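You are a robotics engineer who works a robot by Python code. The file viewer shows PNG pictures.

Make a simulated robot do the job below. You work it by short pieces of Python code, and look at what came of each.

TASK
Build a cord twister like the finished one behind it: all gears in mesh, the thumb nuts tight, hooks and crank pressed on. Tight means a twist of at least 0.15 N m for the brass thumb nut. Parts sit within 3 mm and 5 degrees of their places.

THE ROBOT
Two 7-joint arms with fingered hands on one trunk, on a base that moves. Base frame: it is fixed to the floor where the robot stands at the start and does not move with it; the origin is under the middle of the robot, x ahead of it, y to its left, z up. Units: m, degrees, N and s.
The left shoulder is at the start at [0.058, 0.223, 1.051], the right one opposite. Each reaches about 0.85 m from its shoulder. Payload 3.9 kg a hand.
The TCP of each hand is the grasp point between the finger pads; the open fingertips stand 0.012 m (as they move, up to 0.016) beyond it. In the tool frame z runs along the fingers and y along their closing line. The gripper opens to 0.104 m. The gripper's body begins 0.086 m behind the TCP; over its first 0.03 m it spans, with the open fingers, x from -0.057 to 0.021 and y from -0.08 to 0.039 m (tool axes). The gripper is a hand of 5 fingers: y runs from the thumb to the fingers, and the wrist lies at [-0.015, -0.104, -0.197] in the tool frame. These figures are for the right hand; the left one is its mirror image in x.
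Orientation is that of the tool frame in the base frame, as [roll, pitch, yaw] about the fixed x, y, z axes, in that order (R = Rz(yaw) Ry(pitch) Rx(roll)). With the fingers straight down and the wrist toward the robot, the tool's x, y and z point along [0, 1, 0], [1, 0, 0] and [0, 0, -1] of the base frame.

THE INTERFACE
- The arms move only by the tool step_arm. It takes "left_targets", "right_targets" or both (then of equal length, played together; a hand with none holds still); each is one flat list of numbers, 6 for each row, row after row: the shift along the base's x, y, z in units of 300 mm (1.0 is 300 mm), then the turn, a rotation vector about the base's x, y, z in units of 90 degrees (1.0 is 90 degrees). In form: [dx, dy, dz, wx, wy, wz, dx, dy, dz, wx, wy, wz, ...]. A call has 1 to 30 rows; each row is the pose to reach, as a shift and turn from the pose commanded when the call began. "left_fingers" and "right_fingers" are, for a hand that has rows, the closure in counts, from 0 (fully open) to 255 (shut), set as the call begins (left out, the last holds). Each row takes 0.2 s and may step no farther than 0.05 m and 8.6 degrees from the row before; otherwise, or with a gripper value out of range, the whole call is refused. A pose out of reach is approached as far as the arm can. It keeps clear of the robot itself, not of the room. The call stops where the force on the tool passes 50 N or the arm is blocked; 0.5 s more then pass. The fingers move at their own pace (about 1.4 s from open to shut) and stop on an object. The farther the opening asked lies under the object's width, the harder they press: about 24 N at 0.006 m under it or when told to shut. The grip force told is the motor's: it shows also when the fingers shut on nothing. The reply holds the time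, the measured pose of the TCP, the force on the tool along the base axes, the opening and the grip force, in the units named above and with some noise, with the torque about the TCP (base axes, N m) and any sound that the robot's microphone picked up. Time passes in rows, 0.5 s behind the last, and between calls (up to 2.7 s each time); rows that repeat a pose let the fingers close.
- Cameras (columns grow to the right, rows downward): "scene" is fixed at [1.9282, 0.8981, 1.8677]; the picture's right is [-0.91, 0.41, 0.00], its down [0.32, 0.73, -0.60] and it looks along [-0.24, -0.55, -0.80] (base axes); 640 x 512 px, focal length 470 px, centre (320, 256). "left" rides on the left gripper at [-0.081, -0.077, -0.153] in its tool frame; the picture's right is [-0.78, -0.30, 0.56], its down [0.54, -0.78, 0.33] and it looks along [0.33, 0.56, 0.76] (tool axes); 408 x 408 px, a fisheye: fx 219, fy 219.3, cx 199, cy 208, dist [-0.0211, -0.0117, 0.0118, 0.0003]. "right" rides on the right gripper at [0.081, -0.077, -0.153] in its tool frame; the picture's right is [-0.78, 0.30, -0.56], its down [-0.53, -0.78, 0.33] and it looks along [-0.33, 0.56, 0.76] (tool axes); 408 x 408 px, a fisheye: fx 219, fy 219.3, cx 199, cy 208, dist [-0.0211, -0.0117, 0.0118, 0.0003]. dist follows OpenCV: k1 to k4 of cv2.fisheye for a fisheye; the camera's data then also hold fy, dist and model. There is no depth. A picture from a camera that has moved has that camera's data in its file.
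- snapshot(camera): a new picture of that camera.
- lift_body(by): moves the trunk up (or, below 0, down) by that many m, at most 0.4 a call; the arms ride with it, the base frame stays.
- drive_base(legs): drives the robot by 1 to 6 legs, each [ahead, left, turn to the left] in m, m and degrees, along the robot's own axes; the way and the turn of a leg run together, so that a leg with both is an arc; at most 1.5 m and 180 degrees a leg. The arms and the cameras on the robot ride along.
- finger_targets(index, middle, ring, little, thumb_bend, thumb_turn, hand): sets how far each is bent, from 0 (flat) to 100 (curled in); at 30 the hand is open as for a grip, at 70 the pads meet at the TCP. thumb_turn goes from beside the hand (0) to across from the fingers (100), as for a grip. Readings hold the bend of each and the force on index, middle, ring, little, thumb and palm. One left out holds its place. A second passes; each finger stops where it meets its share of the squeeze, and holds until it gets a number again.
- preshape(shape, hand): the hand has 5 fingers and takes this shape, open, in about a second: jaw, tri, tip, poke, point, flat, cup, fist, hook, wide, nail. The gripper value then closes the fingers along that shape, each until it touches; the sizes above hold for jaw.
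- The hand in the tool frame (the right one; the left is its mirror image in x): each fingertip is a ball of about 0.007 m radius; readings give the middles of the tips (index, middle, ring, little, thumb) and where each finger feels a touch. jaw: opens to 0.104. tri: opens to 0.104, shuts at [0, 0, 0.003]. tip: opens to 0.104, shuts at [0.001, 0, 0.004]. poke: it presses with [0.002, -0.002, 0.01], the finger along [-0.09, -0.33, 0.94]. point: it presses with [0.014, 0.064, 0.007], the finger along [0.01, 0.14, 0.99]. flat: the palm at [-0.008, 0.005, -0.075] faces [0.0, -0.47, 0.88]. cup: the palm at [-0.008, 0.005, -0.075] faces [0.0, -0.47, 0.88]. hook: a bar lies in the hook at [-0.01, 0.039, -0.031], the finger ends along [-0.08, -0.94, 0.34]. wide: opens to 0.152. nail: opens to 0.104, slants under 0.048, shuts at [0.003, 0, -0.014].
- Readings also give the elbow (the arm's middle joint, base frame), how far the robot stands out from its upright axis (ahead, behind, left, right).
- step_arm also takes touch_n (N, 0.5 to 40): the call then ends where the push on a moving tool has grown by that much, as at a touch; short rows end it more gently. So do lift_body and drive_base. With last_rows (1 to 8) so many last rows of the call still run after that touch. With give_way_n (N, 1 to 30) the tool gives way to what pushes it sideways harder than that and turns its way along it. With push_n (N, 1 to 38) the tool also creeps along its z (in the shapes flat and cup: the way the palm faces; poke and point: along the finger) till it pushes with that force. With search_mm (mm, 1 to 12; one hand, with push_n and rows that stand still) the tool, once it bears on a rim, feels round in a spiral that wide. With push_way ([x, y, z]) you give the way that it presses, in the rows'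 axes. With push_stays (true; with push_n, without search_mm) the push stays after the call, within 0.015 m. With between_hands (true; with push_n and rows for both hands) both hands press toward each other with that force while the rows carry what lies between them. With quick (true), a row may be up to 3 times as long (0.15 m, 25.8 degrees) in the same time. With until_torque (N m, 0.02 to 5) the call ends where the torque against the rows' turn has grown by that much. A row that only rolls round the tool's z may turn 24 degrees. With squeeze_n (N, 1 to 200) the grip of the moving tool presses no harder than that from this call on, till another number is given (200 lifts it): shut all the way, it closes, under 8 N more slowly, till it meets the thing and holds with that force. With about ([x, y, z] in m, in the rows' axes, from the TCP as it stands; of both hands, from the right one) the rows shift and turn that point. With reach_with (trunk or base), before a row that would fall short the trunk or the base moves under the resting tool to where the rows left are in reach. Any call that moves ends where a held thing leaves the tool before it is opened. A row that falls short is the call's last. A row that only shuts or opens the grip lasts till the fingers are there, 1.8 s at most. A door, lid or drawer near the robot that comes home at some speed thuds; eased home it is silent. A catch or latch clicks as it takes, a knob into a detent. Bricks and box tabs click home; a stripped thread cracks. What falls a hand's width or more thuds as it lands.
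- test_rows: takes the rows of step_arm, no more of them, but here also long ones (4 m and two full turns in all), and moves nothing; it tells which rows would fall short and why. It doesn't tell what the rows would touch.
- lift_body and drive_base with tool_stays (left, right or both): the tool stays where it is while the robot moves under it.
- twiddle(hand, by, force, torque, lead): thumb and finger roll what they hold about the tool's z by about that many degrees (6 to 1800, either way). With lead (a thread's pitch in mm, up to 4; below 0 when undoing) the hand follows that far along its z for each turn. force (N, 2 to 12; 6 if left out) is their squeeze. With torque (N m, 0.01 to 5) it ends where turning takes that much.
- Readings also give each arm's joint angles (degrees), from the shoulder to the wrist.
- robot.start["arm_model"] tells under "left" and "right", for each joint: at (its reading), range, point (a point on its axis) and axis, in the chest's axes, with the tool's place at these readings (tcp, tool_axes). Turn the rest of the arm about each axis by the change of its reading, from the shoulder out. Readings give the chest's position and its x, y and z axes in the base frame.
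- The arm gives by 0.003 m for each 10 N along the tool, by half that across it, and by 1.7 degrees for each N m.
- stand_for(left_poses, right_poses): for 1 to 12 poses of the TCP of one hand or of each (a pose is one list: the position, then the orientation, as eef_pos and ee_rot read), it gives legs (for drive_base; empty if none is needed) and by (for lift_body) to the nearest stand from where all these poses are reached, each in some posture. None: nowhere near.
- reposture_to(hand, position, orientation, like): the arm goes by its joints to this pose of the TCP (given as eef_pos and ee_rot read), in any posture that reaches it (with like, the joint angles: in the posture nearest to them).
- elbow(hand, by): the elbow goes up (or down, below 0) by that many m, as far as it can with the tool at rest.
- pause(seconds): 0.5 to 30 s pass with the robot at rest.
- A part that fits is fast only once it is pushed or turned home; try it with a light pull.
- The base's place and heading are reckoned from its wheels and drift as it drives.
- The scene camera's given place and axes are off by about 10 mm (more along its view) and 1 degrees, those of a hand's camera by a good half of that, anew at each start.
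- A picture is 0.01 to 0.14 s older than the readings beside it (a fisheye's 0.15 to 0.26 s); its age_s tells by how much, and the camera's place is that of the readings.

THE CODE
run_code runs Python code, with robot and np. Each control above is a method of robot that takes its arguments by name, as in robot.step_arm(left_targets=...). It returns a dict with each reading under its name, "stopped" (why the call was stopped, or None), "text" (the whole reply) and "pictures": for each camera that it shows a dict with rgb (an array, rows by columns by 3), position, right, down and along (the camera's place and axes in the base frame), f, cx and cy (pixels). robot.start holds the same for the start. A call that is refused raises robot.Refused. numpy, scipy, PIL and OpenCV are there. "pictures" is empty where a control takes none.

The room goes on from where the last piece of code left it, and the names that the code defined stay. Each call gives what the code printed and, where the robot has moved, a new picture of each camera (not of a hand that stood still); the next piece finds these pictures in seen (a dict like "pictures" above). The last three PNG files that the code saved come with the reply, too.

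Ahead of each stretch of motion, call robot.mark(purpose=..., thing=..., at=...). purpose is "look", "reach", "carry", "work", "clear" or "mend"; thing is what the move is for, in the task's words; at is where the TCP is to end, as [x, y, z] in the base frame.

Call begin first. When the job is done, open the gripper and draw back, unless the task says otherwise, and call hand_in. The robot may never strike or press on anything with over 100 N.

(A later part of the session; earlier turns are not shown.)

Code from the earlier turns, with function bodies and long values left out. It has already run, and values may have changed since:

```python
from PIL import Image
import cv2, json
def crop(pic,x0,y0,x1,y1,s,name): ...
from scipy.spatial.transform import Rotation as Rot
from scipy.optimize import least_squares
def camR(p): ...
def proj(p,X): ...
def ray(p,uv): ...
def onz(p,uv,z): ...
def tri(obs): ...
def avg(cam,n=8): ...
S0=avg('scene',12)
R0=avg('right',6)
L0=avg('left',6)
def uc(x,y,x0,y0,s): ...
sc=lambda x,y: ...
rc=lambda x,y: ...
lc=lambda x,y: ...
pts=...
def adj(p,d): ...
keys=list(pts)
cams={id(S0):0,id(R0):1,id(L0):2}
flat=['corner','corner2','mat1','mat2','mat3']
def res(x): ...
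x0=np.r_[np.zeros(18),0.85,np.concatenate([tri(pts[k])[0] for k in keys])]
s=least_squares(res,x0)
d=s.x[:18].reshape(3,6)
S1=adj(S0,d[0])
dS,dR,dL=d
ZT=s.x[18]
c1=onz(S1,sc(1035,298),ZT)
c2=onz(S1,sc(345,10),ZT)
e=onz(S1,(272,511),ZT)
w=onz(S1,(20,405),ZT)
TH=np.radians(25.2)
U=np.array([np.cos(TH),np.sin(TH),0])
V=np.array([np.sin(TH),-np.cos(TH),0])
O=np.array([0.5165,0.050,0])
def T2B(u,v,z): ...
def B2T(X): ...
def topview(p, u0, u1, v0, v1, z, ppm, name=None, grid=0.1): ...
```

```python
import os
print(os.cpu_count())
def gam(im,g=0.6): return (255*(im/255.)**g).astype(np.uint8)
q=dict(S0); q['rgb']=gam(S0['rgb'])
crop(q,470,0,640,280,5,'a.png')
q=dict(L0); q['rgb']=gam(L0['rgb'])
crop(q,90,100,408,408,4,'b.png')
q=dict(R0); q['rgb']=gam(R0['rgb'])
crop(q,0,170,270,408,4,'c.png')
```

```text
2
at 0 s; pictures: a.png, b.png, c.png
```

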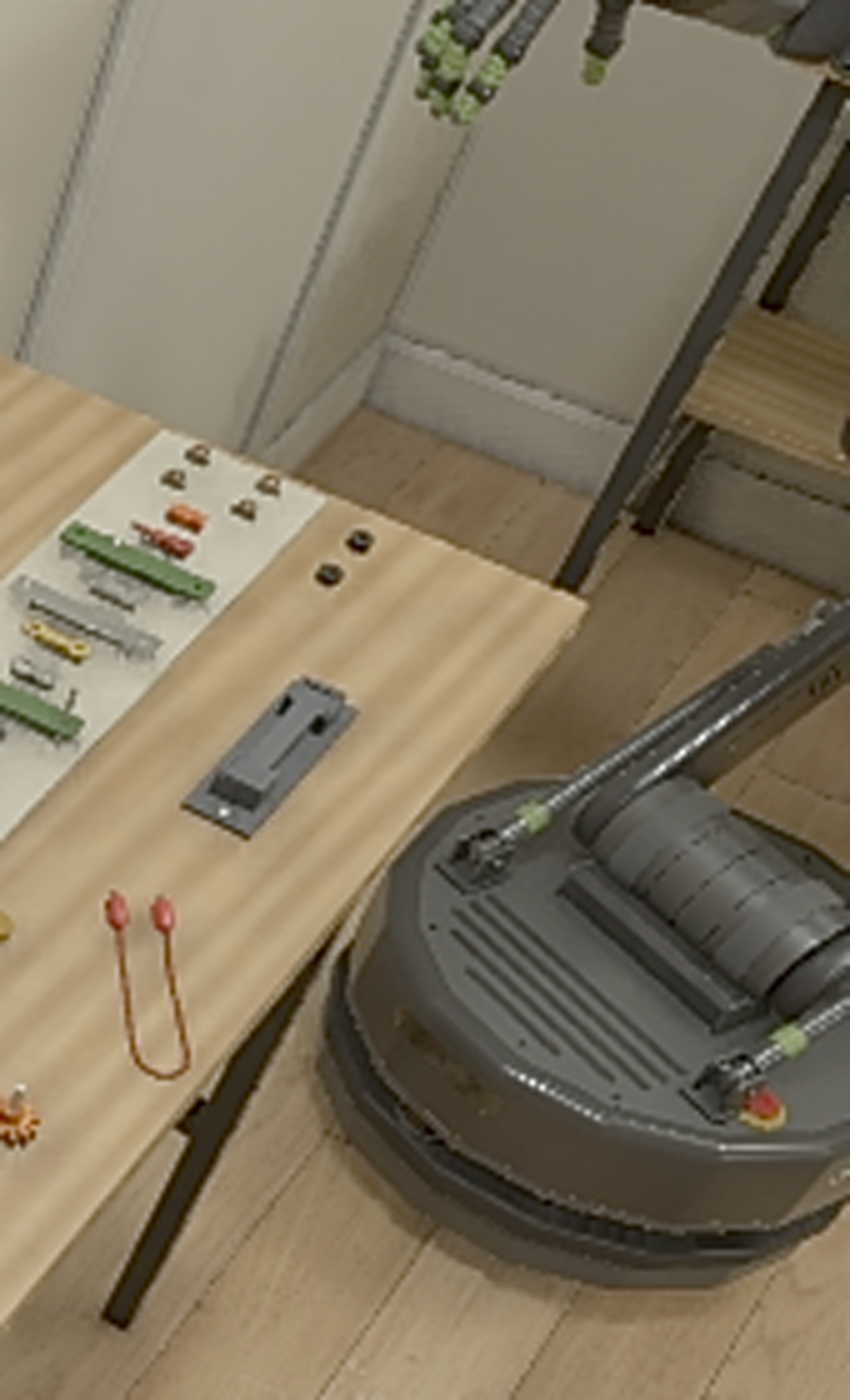

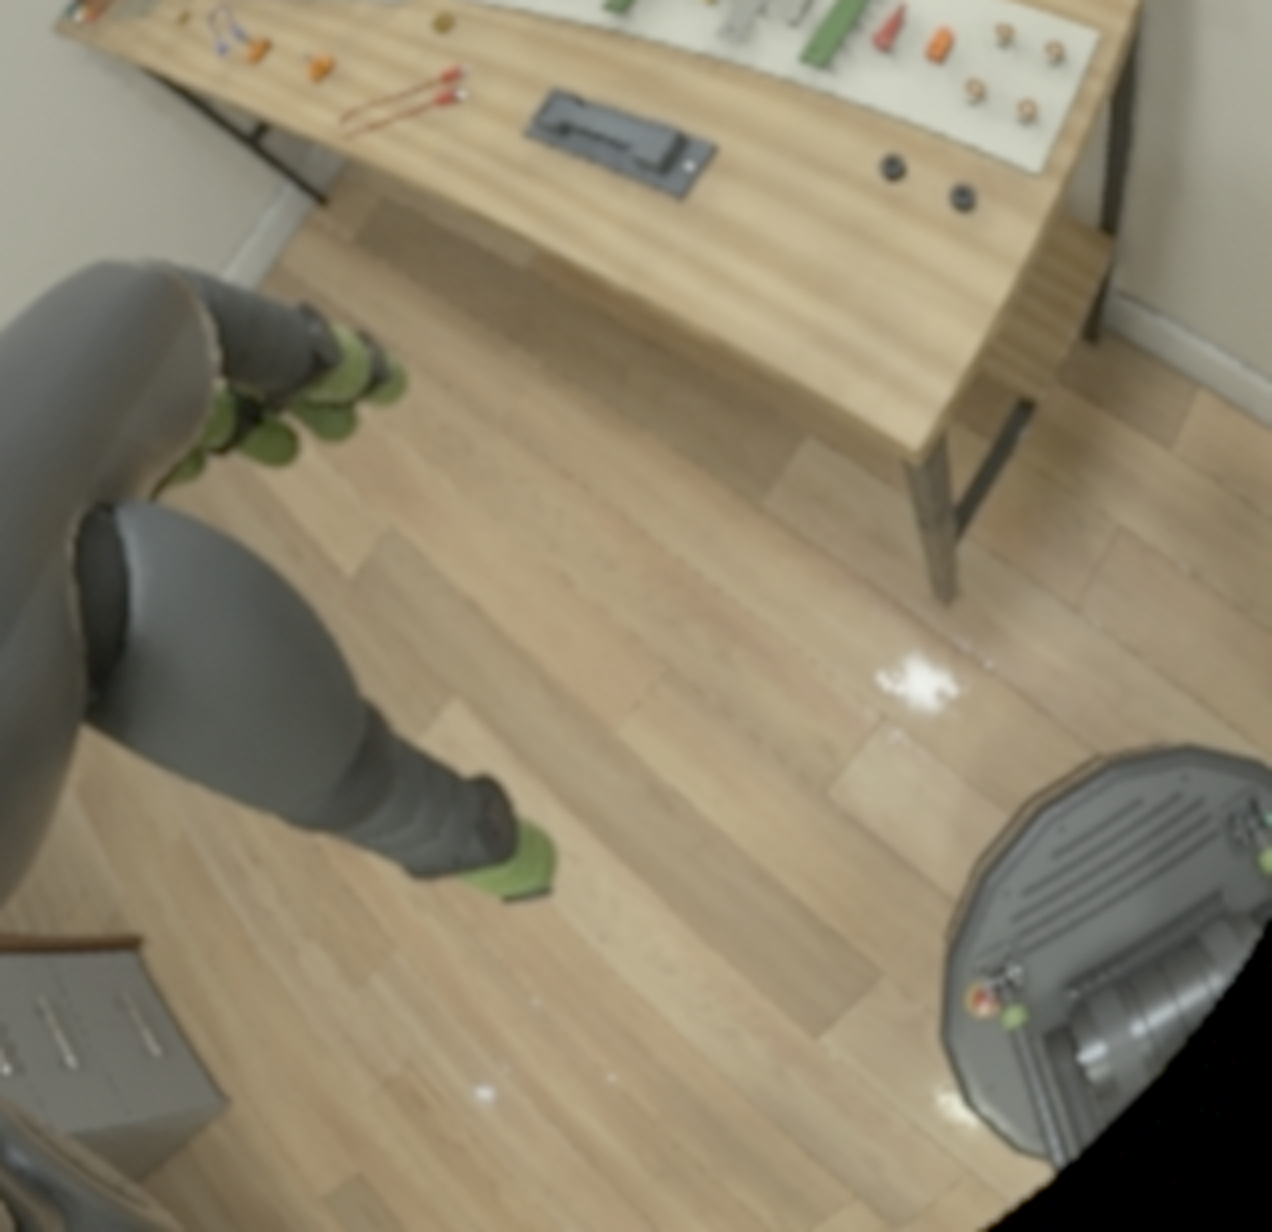

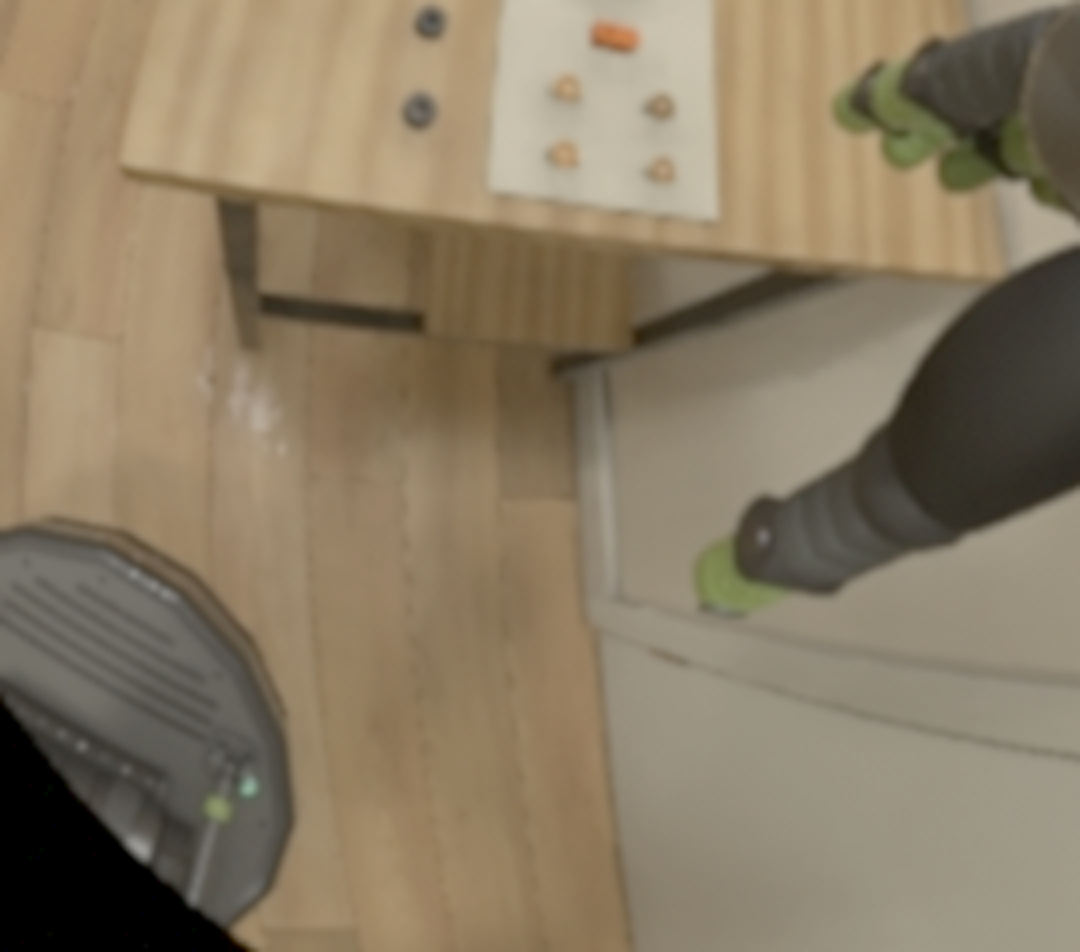

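```python
R1=adj(R0,dR); L1=adj(L0,dL)
sa=lambda x,y:uc(x,y,470,0,5); la=lambda x,y:uc(x,y,90,100,4); ra=lambda x,y:uc(x,y,0,170,4)
print('leg foot',B2T(onz(S1,sa(118,1325),0)),B2T(onz(L1,la(945,598),0)),B2T(onz(R1,ra(252,345),0)))
print('far leg',B2T(onz(L1,la(324,202),0)))
X,e=tri([(L1,la(1040,398)),(R1,ra(424,333))]);print('shelf corner',B2T(X),e)
for pt in [(320,1060),(380,1170),(500,1260),(620,1288),(720,1283)]:
    for z in (0.02,0.06): X=onz(S1,sa(*pt),z); print(pt,z,np.round(X,3),np.hypot(X[0],X[1]))
X,e=tri([(S1,sa(762,1103)),(L1,la(985,1000))]);print('estop',X,e)
X,e=tri([(S1,sa(790,1040)),(L1,la(1013,1017))]);print('greenL',X,e)
X,e=tri([(S1,sa(535,818)),(R1,ra(217,808))]);print('greenR',X,e)
print('side wall',B2T(onz(L1,la(240,290),0)),B2T(onz(L1,la(290,235),0)))
print('cabinet',B2T(onz(L1,la(230,1103),0)),B2T(onz(L1,la(140,1175),0)))
print('rack',B2T(onz(S1,sa(645,530),0)))
print('rear wall floor',B2T(onz(R1,ra(592,620),0)),B2T(onz(R1,ra(575,380),0)))
```

```text
leg foot [5.62753613e-02 4.77978204e-02 2.22044605e-16] [0.03991417 0.04215643 0.        ] [0.03556375 0.04997908 0.        ]
far leg [1.76100462 0.04707849 0.        ]
shelf corner [0.02088335 0.24225724 0.36236159] [array([0.1, 0.1]), array([ 0.1, -0.1])]
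(320, 1060) 0.02 [ 0.193 -0.155  0.02 ] 0.2476776082830538
(320, 1060) 0.06 [ 0.23  -0.132  0.06 ] 0.2658236858708965
(380, 1170) 0.02 [ 0.237 -0.009  0.02 ] 0.23720313772413254
(380, 1170) 0.06 [0.274 0.01  0.06 ] 0.2737532112583029
(500, 1260) 0.02 [0.206 0.131 0.02 ] 0.24459547757323022
(500, 1260) 0.06 [0.244 0.148 0.06 ] 0.28496290190092805
(620, 1288) 0.02 [0.123 0.207 0.02 ] 0.24074033987584878
(620, 1288) 0.06 [0.162 0.222 0.06 ] 0.2747242581089748
(720, 1283) 0.02 [0.028 0.243 0.02 ] 0.24478948769576875
(720, 1283) 0.06 [0.069 0.257 0.06 ] 0.26645356186930336
estop [0.07237515 0.18788906 0.25141761] [array([0.7, 0.2]), array([ 0.4, -0.5])]
greenL [0.05057745 0.16289986 0.30239068] [array([0.4, 0.1]), array([ 0.2, -0.3])]
greenR [ 0.05245422 -0.16167529  0.30206579] [array([0.1, 0.1]), array([0.1, 0. ])]
side wall [ 1.84485675 -0.26810938  0.        ] [ 1.79964985 -0.07280177  0.        ]
cabinet [ 0.37774536 -1.62908184  0.        ] [ 0.38879248 -2.10769884  0.        ]
rack [-1.55784883  0.13600808  0.        ]
rear wall floor [-0.34343026  0.54965512  0.        ] [0.02696598 0.53961403 0.        ]
at 0 s; pictures: none, as the robot has not moved
```

```python
def show(r,keys=None):
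    print(r['text'] if keys is None else {k:r.get(k) for k in keys})
robot.mark(purpose='reach',thing='cord twister parts (trunk up to clear the sign)',at=[0.51,-0.17,1.31])
r=robot.lift_body(by=0.21); last=r
show(r)
```

```text
t: 3.2
left_eef_pos: [0.4434, 0.1886, 1.3641]
left_ee_rot: [-179.7, 0.0, 90.2]
left_wrist_force: [0.8, 0.1, -0.4]
left_moment: [0.02, -0.02, 0.01]
left_opening: 0.1035
left_grasp_force: 0.0
left_shape: jaw
left_bend: [30.0, 30.0, 30.0, 30.0, 30.0, 97.0]
left_finger forces: [0.0, 0.1, 0.0, 0.0, 0.1, 0.0]
left_fingertips: [[-0.0065, 0.0585, 0.0028], [0.0113, 0.059, 0.0046], [0.0287, 0.0601, 0.0003], [0.0425, 0.0564, -0.0193], [-0.0002, -0.0582, 0.0012]]
left_joint angles: [105.3, 37.8, -52.6, 99.3, 75.7, -115.4, 52.8]
left_elbow: [0.2683, 0.4116, 1.3567]
right_eef_pos: [0.5147, -0.1687, 1.315]
right_ee_rot: [-180.0, -0.1, 90.0]
right_wrist_force: [0.0, 0.5, 0.3]
right_moment: [0.04, 0.0, -0.04]
right_opening: 0.1036
right_grasp_force: 0.1
right_shape: jaw
right_bend: [30.0, 30.0, 30.0, 30.0, 30.0, 97.0]
right_finger forces: [0.0, 0.0, 0.1, 0.0, 0.0, 0.0]
right_fingertips: [[0.0062, 0.0579, 0.0036], [-0.011, 0.0589, 0.0039], [-0.0274, 0.0589, -0.0001], [-0.0429, 0.057, -0.0189], [0.0002, -0.0589, 0.0013]]
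right_joint angles: [105.6, 36.5, -67.1, 92.2, -107.1, 99.9, -129.2]
right_elbow: [0.2736, -0.401, 1.3535]
trunk travel left (down, up): [-0.385, 0.006]
robot x, y, heading: [-0.0017, 0.0021, 0.1]
stands out: [0.591, 0.304, 0.491, 0.48]
chest position: [-0.0276, -0.0003, 1.2723]
chest axes: [[1.0, 0.0, -0.0024], [0.0, 1.0, -0.0001], [0.0024, 0.0001, 1.0]]
at 3 s; pictures: scene, right, left
```

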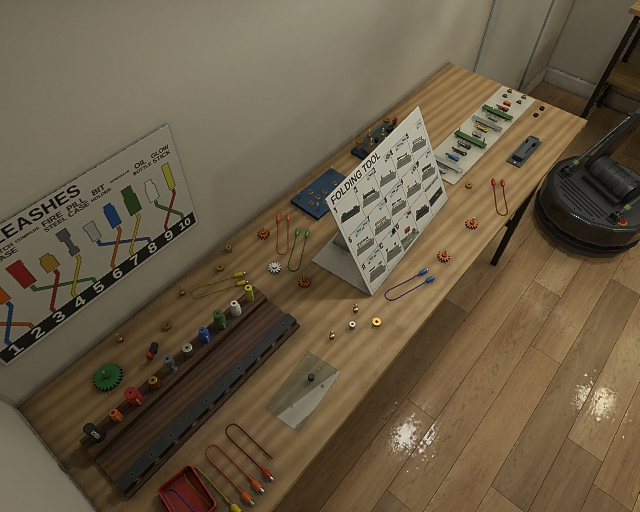

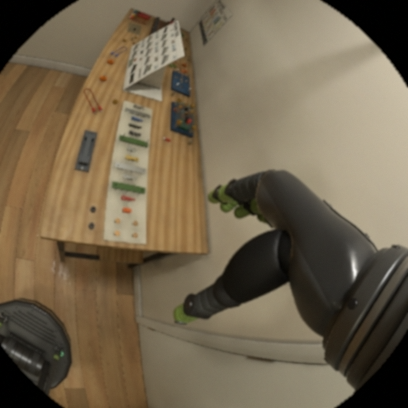

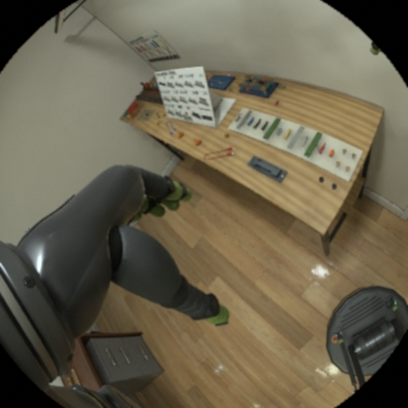

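```python
R2=avg('right',4); L2=avg('left',4)
AM=robot.start['arm_model']
def rod(a,t):
    K=np.array([[0,-a[2],a[1]],[a[2],0,-a[0]],[-a[1],a[0],0]]); return np.eye(3)+np.sin(t)*K+(1-np.cos(t))*K@K
MOD={}
for h in ('left','right'):
    m=AM[h]; ax=np.array(m['axis']); ax/=np.linalg.norm(ax,axis=1,keepdims=True)
    MOD[h]=dict(at=np.array(m['at']),ax=ax,pt=np.array(m['point']),tcp=np.array(m['tcp']),R=np.array(m['tool_axes']).T,rng=np.array(m['range']))
def fk(h,q):
    m=MOD[h]; R=np.eye(3); t=np.zeros(3); pts=[]; axs=[]
    for i in range(7):
        pts.append(R@m['pt'][i]+t); axs.append(R@m['ax'][i])
        Ri=rod(m['ax'][i],np.radians(q[i]-m['at'][i])); ti=m['pt'][i]-Ri@m['pt'][i]
        t=R@ti+t; R=R@Ri
    return R@m['tcp']+t,R@m['R'],np.array(pts),np.array(axs)
def chest(r): return np.array(r['chest position']),np.array(r['chest axes']).T
cp,cR=chest(last)
for h in ('left','right'):
    p,R,pts_,_=fk(h,last[h+'_joint angles']); print(cp+cR@p,last[h+'_eef_pos'],Rot.from_matrix(cR@R).as_euler('xyz',degrees=True),cp+cR@pts_[3],last[h+'_elbow'])
    print(np.round(fk(h,np.zeros(7))[2],4),np.round(fk(h,np.zeros(7))[3],3),np.round(fk(h,np.zeros(7))[0],4),np.round(fk(h,np.zeros(7))[1],3))
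q=dict(R2); q['rgb']=gam(R2['rgb'],.8); crop(q,110,20,230,170,8,'a.png')
q=dict(L2); q['rgb']=gam(L2['rgb'],.8); crop(q,150,50,310,140,8,'b.png')
```

```text
[0.44096594 0.18859413 1.36681754] [0.4434, 0.1886, 1.3641] [-1.79753067e+02  5.60794962e-02  9.01196196e+01] [0.26613486 0.4108489  1.35511041] [0.2683, 0.4116, 1.3567]
[[ 3.780e-02  1.534e-01  4.000e-04]
 [ 3.780e-02  2.229e-01  4.000e-04]
 [ 3.810e-02  2.229e-01 -9.790e-02]
 [ 5.850e-02  2.229e-01 -3.272e-01]
 [ 3.880e-02  2.229e-01 -4.240e-01]
 [ 3.910e-02  2.229e-01 -6.297e-01]
 [ 3.920e-02  2.228e-01 -6.847e-01]] [[ 0.    -1.    -0.   ]
 [ 1.    -0.     0.002]
 [-0.002 -0.     1.   ]
 [-0.    -1.    -0.   ]
 [-0.002  0.     1.   ]
 [ 0.    -1.     0.   ]
 [-0.002 -0.     1.   ]] [ 0.0043  0.2079 -0.8502] [[-0.   0.8 -0.6]
 [ 1.   0.  -0. ]
 [-0.  -0.6 -0.8]]
[ 0.51213945 -0.16931702  1.31678369] [0.5147, -0.1687, 1.315] [ 1.79829174e+02 -1.92083547e-02  8.99212362e+01] [ 0.27236653 -0.40352106  1.35375547] [0.2736, -0.401, 1.3535]
[[ 3.780e-02 -1.537e-01  3.000e-04]
 [ 3.780e-02 -2.232e-01  3.000e-04]
 [ 3.800e-02 -2.232e-01 -9.800e-02]
 [ 5.860e-02 -2.232e-01 -3.273e-01]
 [ 3.880e-02 -2.232e-01 -4.241e-01]
 [ 3.920e-02 -2.231e-01 -6.297e-01]
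 [ 3.940e-02 -2.231e-01 -6.848e-01]] [[ 0.    -1.    -0.   ]
 [-1.     0.    -0.002]
 [ 0.002  0.    -1.   ]
 [-0.    -1.    -0.   ]
 [ 0.002  0.    -1.   ]
 [ 0.    -1.    -0.   ]
 [ 0.002  0.    -1.   ]] [ 0.0044 -0.2081 -0.8502] [[-0.   0.8 -0.6]
 [ 1.   0.   0. ]
 [ 0.  -0.6 -0.8]]
at 3 s; pictures: a.png, b.png
```

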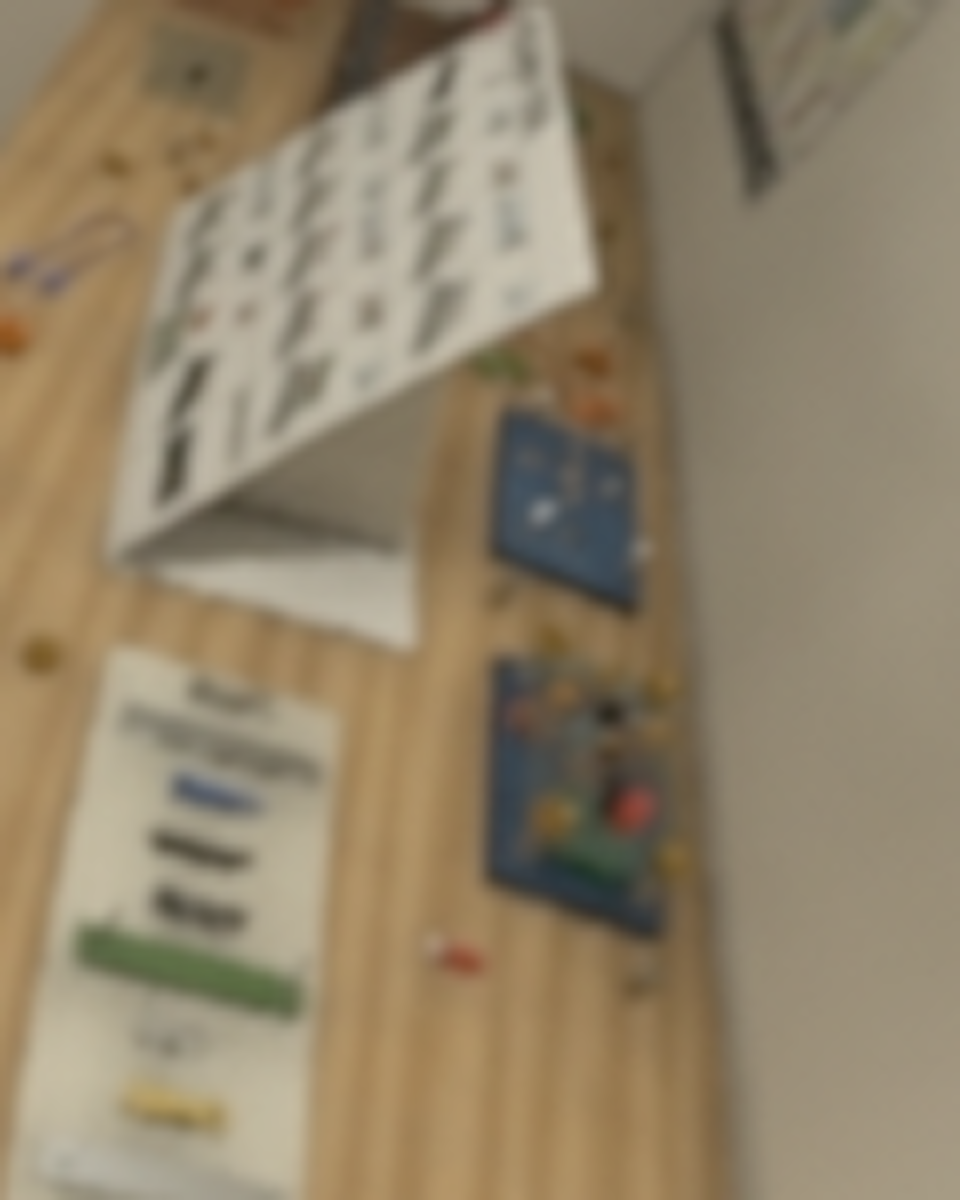

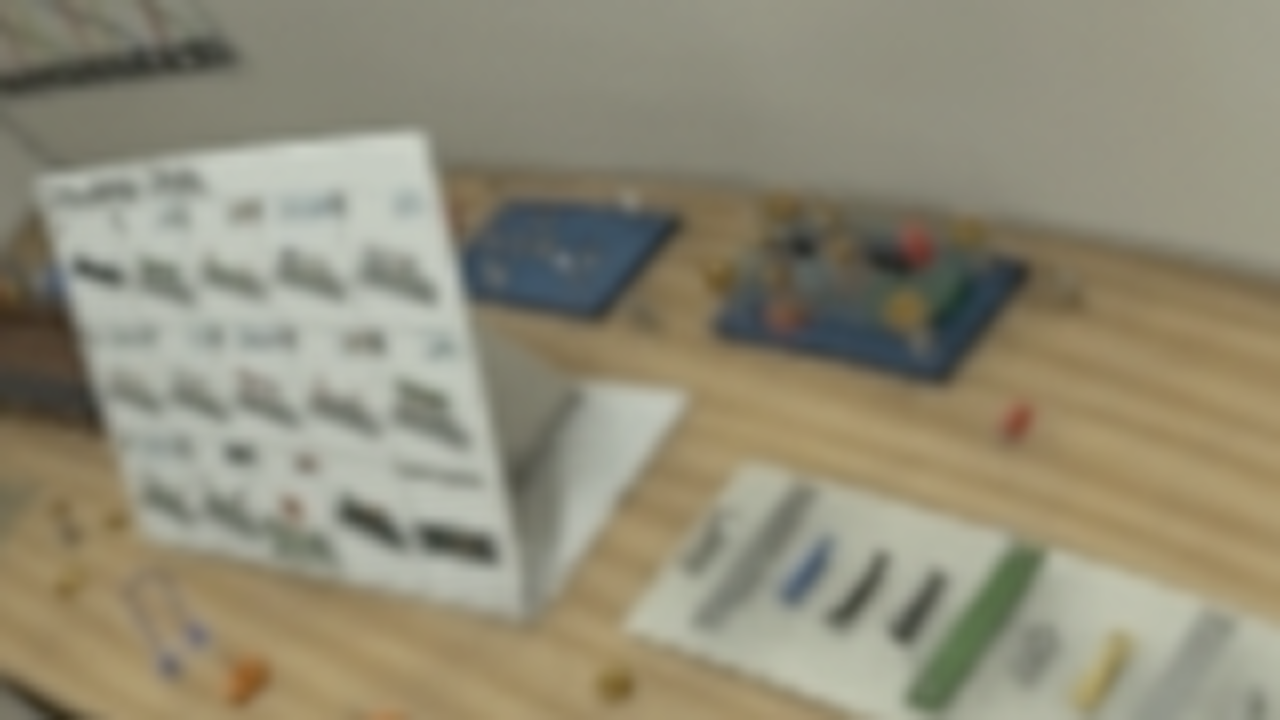

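```python
Rx=lambda a:rod(np.array([1.,0,0]),a); Ry=lambda a:rod(np.array([0,1.,0]),a); Rz=lambda a:rod(np.array([0,0,1.]),a)
R0T=np.array([[0,0.8,-0.6],[1,0,0],[0,-0.6,-0.8]])
SG={'left':1,'right':-1}
def ik_all(h,p,R,nsw=48):
    # p,R in chest frame; returns list of (q, elbow, wrist)
    s=SG[h]; S=np.array([0.0378,s*0.223,0.0003]); W=p+R@np.array([s*0.015,-0.1045,-0.197])
    a=np.array([0.02,0,-0.3275]); b=np.array([-0.02,0,-0.3025]); D=np.linalg.norm(W-S)
    la_,lb_=np.linalg.norm(a),np.linalg.norm(b); c=(D*D-la_**2-lb_**2)/(2*la_*lb_)
    if abs(c)>1: return []
    q4=np.arccos(c)+np.arctan2(0.02,0.3275)+np.arctan2(0.02,0.3025)
    if np.degrees(q4)>144: return []
    w0=a+Ry(-q4)@b; n=(W-S)/D; w0n=w0/np.linalg.norm(w0)
    ax=np.cross(w0n,n); Ra=rod(ax/np.linalg.norm(ax),np.arctan2(np.linalg.norm(ax),w0n@n))
    out=[]; rng=MOD[h]['rng']
    for sw in np.linspace(0,2*np.pi,nsw,endpoint=False):
        Rs=rod(n,sw)@Ra
        # Rs=Ry(A)Rx(B)Rz(C)
        B=np.arcsin(np.clip(-Rs[1,2],-1,1)); A=np.arctan2(Rs[0,2],Rs[2,2]); C=np.arctan2(Rs[1,0],Rs[1,1])
        Rw=(Rs@Ry(-q4)).T@R@R0T.T
        b6=np.arccos(np.clip(Rw[2,2],-1,1)); a5=np.arctan2(Rw[1,2],Rw[0,2]); c7=np.arctan2(Rw[2,1],-Rw[2,0])
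        for (A_,B_,C_) in ((A,B,C),(A+np.pi,np.pi-B,C+np.pi)):
            for (a_,b_,c_) in ((a5,b6,c7),(a5+np.pi,-b6,c7+np.pi)):
                q=np.degrees([-A_,s*B_,s*C_,q4,s*a_,s*b_,s*c_]); q=(q+180)%360-180
                if np.all(q>=rng[:,0]) and np.all(q<=rng[:,1]): out.append((q,S+Rs@a,W))
    return out
for h in ('left','right'):
    q0=np.array(last[h+'_joint angles']); p,R,_,_=fk(h,q0); sol=ik_all(h,p,R,180)
    b=min(sol,key=lambda t:np.abs(t[0]-q0).max()); print(len(sol),np.round(b[0],1),q0)
# work frame W: x along V (to the wall), y along U, z up (right handed); yaw 0 = fingers towards the wall
RW=np.stack([V,U,[0,0,1]],1)
RD=np.array([[0,1,0],[1,0,0],[0,0,-1.]])
def Rtool(yaw,pitch=0,roll=0): return RW@Rz(np.radians(yaw))@RD@Rx(np.radians(pitch))@Ry(np.radians(roll))
sg=[T2B(0.648,0.171,0.853),T2B(1.070,0.140,0.853),T2B(1.079,0.290,1.116),T2B(0.660,0.320,1.116)]
def dquad(P,q=sg):
    o=q[0]; e1=q[1]-q[0]; l1=np.linalg.norm(e1); e1=e1/l1; e2=q[3]-q[0]; e2=e2-e1*(e2@e1); l2=np.linalg.norm(e2); e2=e2/l2
    d=P-o; a=np.clip(d@e1,0,l1); b=np.clip(d@e2,0,l2)
    return np.linalg.norm(d-a[...,None]*e1-b[...,None]*e2,axis=-1)
HS=np.array([[0.003,0.02,0.002,0.009],[0.008,0.032,-0.03,0.011],[0.01,0.028,-0.07,0.014],[-0.045,0.028,-0.06,0.013],[-0.045,0.02,-0.025,0.013],[0,-0.025,0,0.009],[0,-0.045,-0.06,0.02],
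 [-0.017,-0.02,-0.10,0.042],[-0.015,-0.06,-0.14,0.042],[-0.015,-0.104,-0.197,0.048],[0.081,-0.077,-0.153,0.028]])
def clear(h,p,R,E,W,S):
    H=HS.copy(); H[:,0]*=-SG[h]; P=p+H[:,:3]@R.T; r=H[:,3]
    t=np.linspace(0,1,12)[:,None]; P=np.r_[P,W+(E-W)*t,E+(S-E)*t]; r=np.r_[r,0.045+0.02*t[:,0],np.full(12,0.065)]
    return (dquad(P)-r).min(), (0.558-(P-O)@V-r).min()
def stand(uc_,vc_,psi,cz=1.272,cx=-0.028):
    Rc=RW@Rz(np.radians(psi)); return T2B(uc_,vc_,cz)+Rc@np.array([cx,0,0]),Rc
def best(h,st,X,yaw,pitch=0,marg=3):
    cp,cR=st; R=Rtool(yaw,pitch); sol=ik_all(h,cR.T@(X-cp),cR.T@R,36); b=None; rng=MOD[h]['rng']
    S=cp+cR@np.array([0.0378,SG[h]*0.223,0])
    for q,E,W in sol:
        if np.any(q<rng[:,0]+marg) or np.any(q>rng[:,1]-marg) or q[3]<20: continue
        c=clear(h,X,R,cp+cR@E,cp+cR@W,S)
        if b is None or c[0]>b[0][0]: b=(c,q,B2T(cp+cR@E))
    return b
tg={'FL':(0.935,0.435,0.885),'FR':(0.795,0.435,0.885),'BL':(0.935,0.505,0.885),'BR':(0.795,0.505,0.885)}
for h,s_ in (('right',(1.05,-0.18,0)),('right',(0.85,-0.2,45)),('right',(1.0,-0.2,45)),('right',(0.85,-0.22,90)),('left',(0.95,-0.2,-45)),('left',(1.15,-0.2,-60))):
    st=stand(*s_); print(h,s_)
    for k,X in tg.items():
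        row=''
        for yaw in (-90,-60,-45,-30,0,30,45,60,90):
            b=best(h,st,T2B(*X),yaw); row+=' %4d:'%yaw+('   --    ' if b is None else '%4.0f/%4.0f'%(b[0][0]*1000,b[0][1]*1000))
        print(' ',k,row)
```

```text
132 [ 169.6   27.6 -146.5   99.3  128.1   58.1   41.2] [ 105.3   37.8  -52.6   99.3   75.7 -115.4   52.8]
130 [ 106.    36.7  -67.6   92.2 -106.7   99.6 -129.1] [ 105.6   36.5  -67.1   92.2 -107.1   99.9 -129.2]
right (1.05, -0.18, 0)
  FL   -90:   --      -60: -35/  63  -45: -36/  82  -30: -39/  80    0: -44/  80   30: -38/  63   45: -34/  58   60: -26/  57   90:   --    
  FR   -90: -32/  14  -60: -35/  63  -45: -39/  82  -30: -41/  80    0: -36/  80   30: -40/  63   45: -36/  58   60: -34/  57   90:   --    
  BL   -90:   --      -60:   --      -45:   --      -30: -36/  10    0: -32/  10   30: -30/  -7   45:   --       60:   --       90:   --    
  BR   -90:   --      -60:   --      -45: -30/  12  -30: -29/  10    0: -30/  10   30:   --       45:   --       60:   --       90:   --    
right (0.85, -0.2, 45)
  FL   -90:   6/  14  -60:  -1/  63  -45: -12/  82  -30: -20/  80    0: -29/  80   30: -19/  63   45:  -8/  58   60:   5/  57   90:  28/  60
  FR   -90:  24/  14  -60:  -7/  63  -45: -20/  82  -30: -32/  80    0: -31/  80   30: -19/  63   45:  -6/  58   60:  11/  57   90:  31/  60
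  BL   -90:   --      -60:  12/  -7  -45:  17/  12  -30:  13/  10    0:  14/  10   30:  18/  -7   45:  25/ -12   60:  31/ -13   90:  28/ -10
  BR   -90:  31/ -56  -60:  30/  -7  -45:  17/  12  -30:  11/  10    0:   3/  10   30:  20/  -7   45:  28/ -12   60:  35/ -13   90:  34/ -10
right (1.0, -0.2, 45)
  FL   -90:  32/  14  -60:   2/  63  -45: -12/  82  -30: -22/  80    0: -22/  80   30: -10/  63   45:   3/  58   60:  21/  57   90:  38/  60
  FR   -90:  21/  14  -60:   3/  63  -45: -12/  82  -30: -21/  80    0: -30/  80   30: -18/  63   45:  -5/  58   60:  11/  57   90:  36/  60
  BL   -90:  40/ -56  -60:  31/  -7  -45:  25/  12  -30:  20/  10    0:  13/  10   30:  28/  -7   45:  37/ -12   60:  43/ -13   90:  39/ -10
  BR   -90:  46/ -56  -60:  37/  -7  -45:  32/  12  -30:  25/  10    0:  20/  10   30:  29/  -7   45:  36/ -12   60:  41/ -13   90:  21/ -10
right (0.85, -0.22, 90)
  FL   -90:  53/  14  -60:  18/  63  -45:   2/  82  -30:  -9/  80    0: -18/  80   30:  -4/  63   45:  10/  58   60:  28/  57   90:  53/  60
  FR   -90:  48/  14  -60:  10/  63  -45:  -5/  82  -30: -18/  80    0: -26/  80   30: -12/  63   45:   2/  58   60:  20/  57   90:  44/  60
  BL   -90:  79/ -56  -60:  64/  -7  -45:  53/  12  -30:  43/  10    0:  37/  10   30:  48/  -7   45:  60/ -12   60:  72/ -13   90:  87/ -10
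  BR   -90:  84/ -56  -60:  60/  -7  -45:  47/  12  -30:  37/  10    0:  29/  10   30:  40/  -7   45:  51/ -12   60:  61/ -13   90:  37/ -10
left (0.95, -0.2, -45)
  FL   -90:  47/  60  -60:  21/  57  -45:   5/  58  -30:  -9/  63    0: -22/  80   30: -19/  80   45: -10/  82   60:   0/  63   90:  21/  14
  FR   -90:  41/  60  -60:  20/  57  -45:   4/  58  -30: -10/  63    0: -32/  80   30: -33/  80   45: -29/  82   60: -24/  63   90:   --    
  BL   -90:  55/ -10  -60:  50/ -13  -45:  39/ -12  -30:  37/  -7    0:  23/  10   30:  26/  10   45:  28/  12   60:  30/  -7   90:  11/ -56
  BR   -90:  19/ -10  -60:  42/ -13  -45:  36/ -12  -30:  27/  -7    0:  12/  10   30:  -0/  10   45: -12/  12   60:   --       90:   --    
left (1.15, -0.2, -60)
  FL   -90:  62/  60  -60:  35/  57  -45:  22/  58  -30:   6/  63    0: -15/  80   30: -17/  80   45: -12/  82   60:  -6/  63   90: -17/  14
  FR   -90:  26/  60  -60:  17/  57  -45:   3/  58  -30: -14/  63    0: -36/  80   30:   --       45:   --       60:   --       90:   --    
  BL   -90:  81/ -10  -60:  76/ -13  -45:  63/ -12  -30:  50/  -7    0:  32/  10   30:  22/  10   45:  15/  12   60:  -8/  -7   90:   --    
  BR   -90:   --      -60:  13/ -13  -45:  16/ -12  -30:   9/  -7    0:   --       30:   --       45:   --       60:   --       90:   --
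at 3 s; pictures: none, as the robot has not moved
```

```python
def legto(cur,tgt):
    # cur,tgt: (x,y,heading deg) in base frame -> arc leg
    th=np.radians(tgt[2]-cur[2]); d=(Rz(-np.radians(cur[2]))@np.array([tgt[0]-cur[0],tgt[1]-cur[1],0]))[:2]
    if abs(th)>1e-6:
        Vm=np.array([[np.sin(th),-(1-np.cos(th))],[1-np.cos(th),np.sin(th)]])/th; d=np.linalg.solve(Vm,d)
    return [float(d[0]),float(d[1]),float(np.degrees(th))]
def tp(u,v,psi): X=T2B(u,v,0); return (X[0],X[1],np.degrees(TH)-90+psi)
print(proj(S1,T2B(0.9,-0.36,0.85)),proj(S1,T2B(0.9,-0.16,0.85)),proj(S1,T2B(0.9,-0.16,1.27)))
cur=last['robot x, y, heading']; w1=tp(-0.15,-0.36,90); w2=tp(0.95,-0.36,90)
legs=[legto(cur,w1),legto(w1,w2)]; print(legs)
robot.mark(purpose='reach',thing='cord twister parts (drive along the table)',at=list(T2B(1.46,-0.19,1.315)))
r=robot.drive_base(legs=legs); last=r; show(r); print(w2)
```

```text
[588.72699876 368.73286824] [509.31133908 319.17634476] [587.62979298 201.94893962]
[[0.29381392463170164, 0.2540857598766181, 25.1], [1.1, -9.870359858766195e-17, 0.0]]
t: 12.3
left_eef_pos: [1.5438, 1.1441, 1.3668]
left_ee_rot: [-179.8, 0.0, 115.3]
left_wrist_force: [0.7, -0.2, 0.6]
left_moment: [0.0, 0.0, -0.02]
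left_opening: 0.1035
left_grasp_force: 0.2
left_shape: jaw
left_bend: [30.0, 30.0, 30.0, 30.0, 30.0, 97.0]
left_finger forces: [0.0, 0.1, 0.0, 0.0, 0.0, 0.0]
left_fingertips: [[-0.0065, 0.0585, 0.0028], [0.0113, 0.059, 0.0046], [0.0287, 0.0601, 0.0003], [0.0425, 0.0564, -0.0193], [-0.0002, -0.0582, 0.0012]]
left_joint angles: [105.5, 37.7, -52.6, 99.2, 75.7, -115.5, 52.7]
left_elbow: [1.29, 1.2706, 1.3536]
right_eef_pos: [1.7603, 0.8507, 1.3167]
right_ee_rot: [-179.9, 0.0, 115.2]
right_wrist_force: [0.8, -0.2, -0.4]
right_moment: [0.0, -0.01, 0.0]
right_opening: 0.1036
right_grasp_force: 0.0
right_shape: jaw
right_bend: [30.0, 30.0, 30.0, 30.0, 30.0, 97.0]
right_finger forces: [0.1, 0.0, 0.0, 0.1, 0.1, 0.0]
right_fingertips: [[0.0062, 0.0579, 0.0036], [-0.011, 0.0589, 0.0039], [-0.0274, 0.0589, -0.0001], [-0.0429, 0.057, -0.0189], [0.0002, -0.0589, 0.0013]]
right_joint angles: [105.6, 36.4, -67.1, 92.0, -107.1, 99.8, -129.3]
right_elbow: [1.6412, 0.5386, 1.3541]
trunk travel left (down, up): [-0.387, 0.005]
robot x, y, heading: [1.2239, 0.783, 25.4]
stands out: [0.591, 0.303, 0.49, 0.48]
chest position: [1.1981, 0.773, 1.2725]
chest axes: [[0.905, 0.4254, -0.0025], [-0.4254, 0.905, -0.0001], [0.0023, 0.0012, 1.0]]
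(np.float64(1.2228051548792924), np.float64(0.780228065874586), np.float64(25.200000000000003))
at 12 s; pictures: scene, right, left
```

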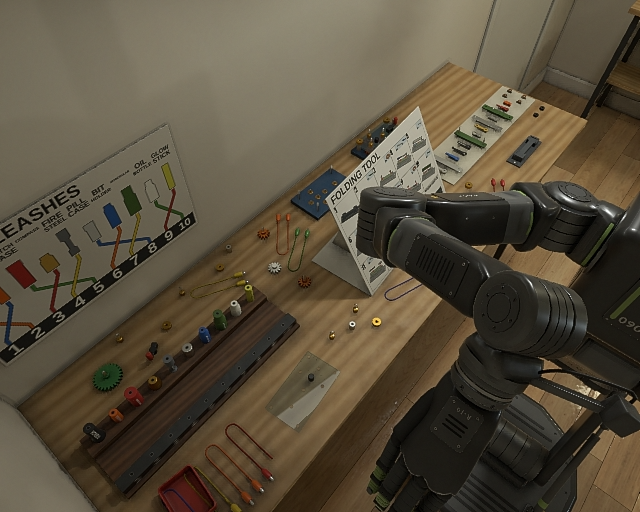

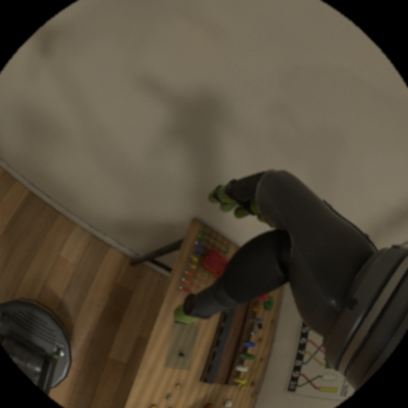

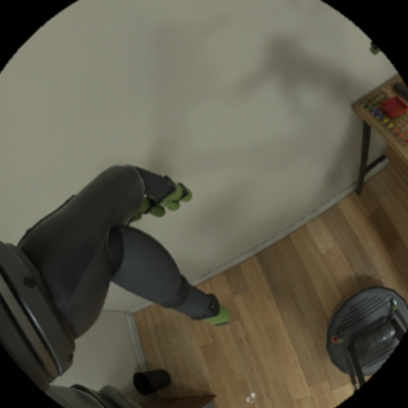

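```python
Sa=adj(avg('scene',10),dS)
im=gam(Sa['rgb'],.5); s_=3
big=cv2.resize(im[150:512,330:640],None,fx=s_,fy=s_,interpolation=cv2.INTER_CUBIC)
Image.fromarray(big).save('a.png')
cp,cR=chest(last); p,R,pp,ax=fk('right',last['right_joint angles']); pp=cp+pp@cR.T
big=big.copy()
def circ(X,r,col=(255,255,0)):
    uv=proj(Sa,X); z=(X-Sa['position'])@Sa['along']; cv2.circle(big,(int((uv[0]-330+.5)*s_),int((uv[1]-150+.5)*s_)),int(r*470/z*s_),col,1)
for X in (pp[1],pp[3],pp[5]): circ(X,0.05); circ(X,0.003)
for t in (0.25,.5,.75): circ(pp[5]*(1-t)+pp[3]*t,0.04,(0,255,255)); circ(pp[1]*(1-t)+pp[3]*t,0.04,(0,255,255))
for z in (0.7,0.85,1.0):
  for y in (0,-0.1,-0.15): circ(np.array([*last['robot x, y, heading'][:2],0])+Rz(np.radians(25.4))@np.array([0,y,z]),0.004,(255,0,0))
Image.fromarray(big).save('b.png')
```

```text
at 12 s; pictures: a.png, b.png
```

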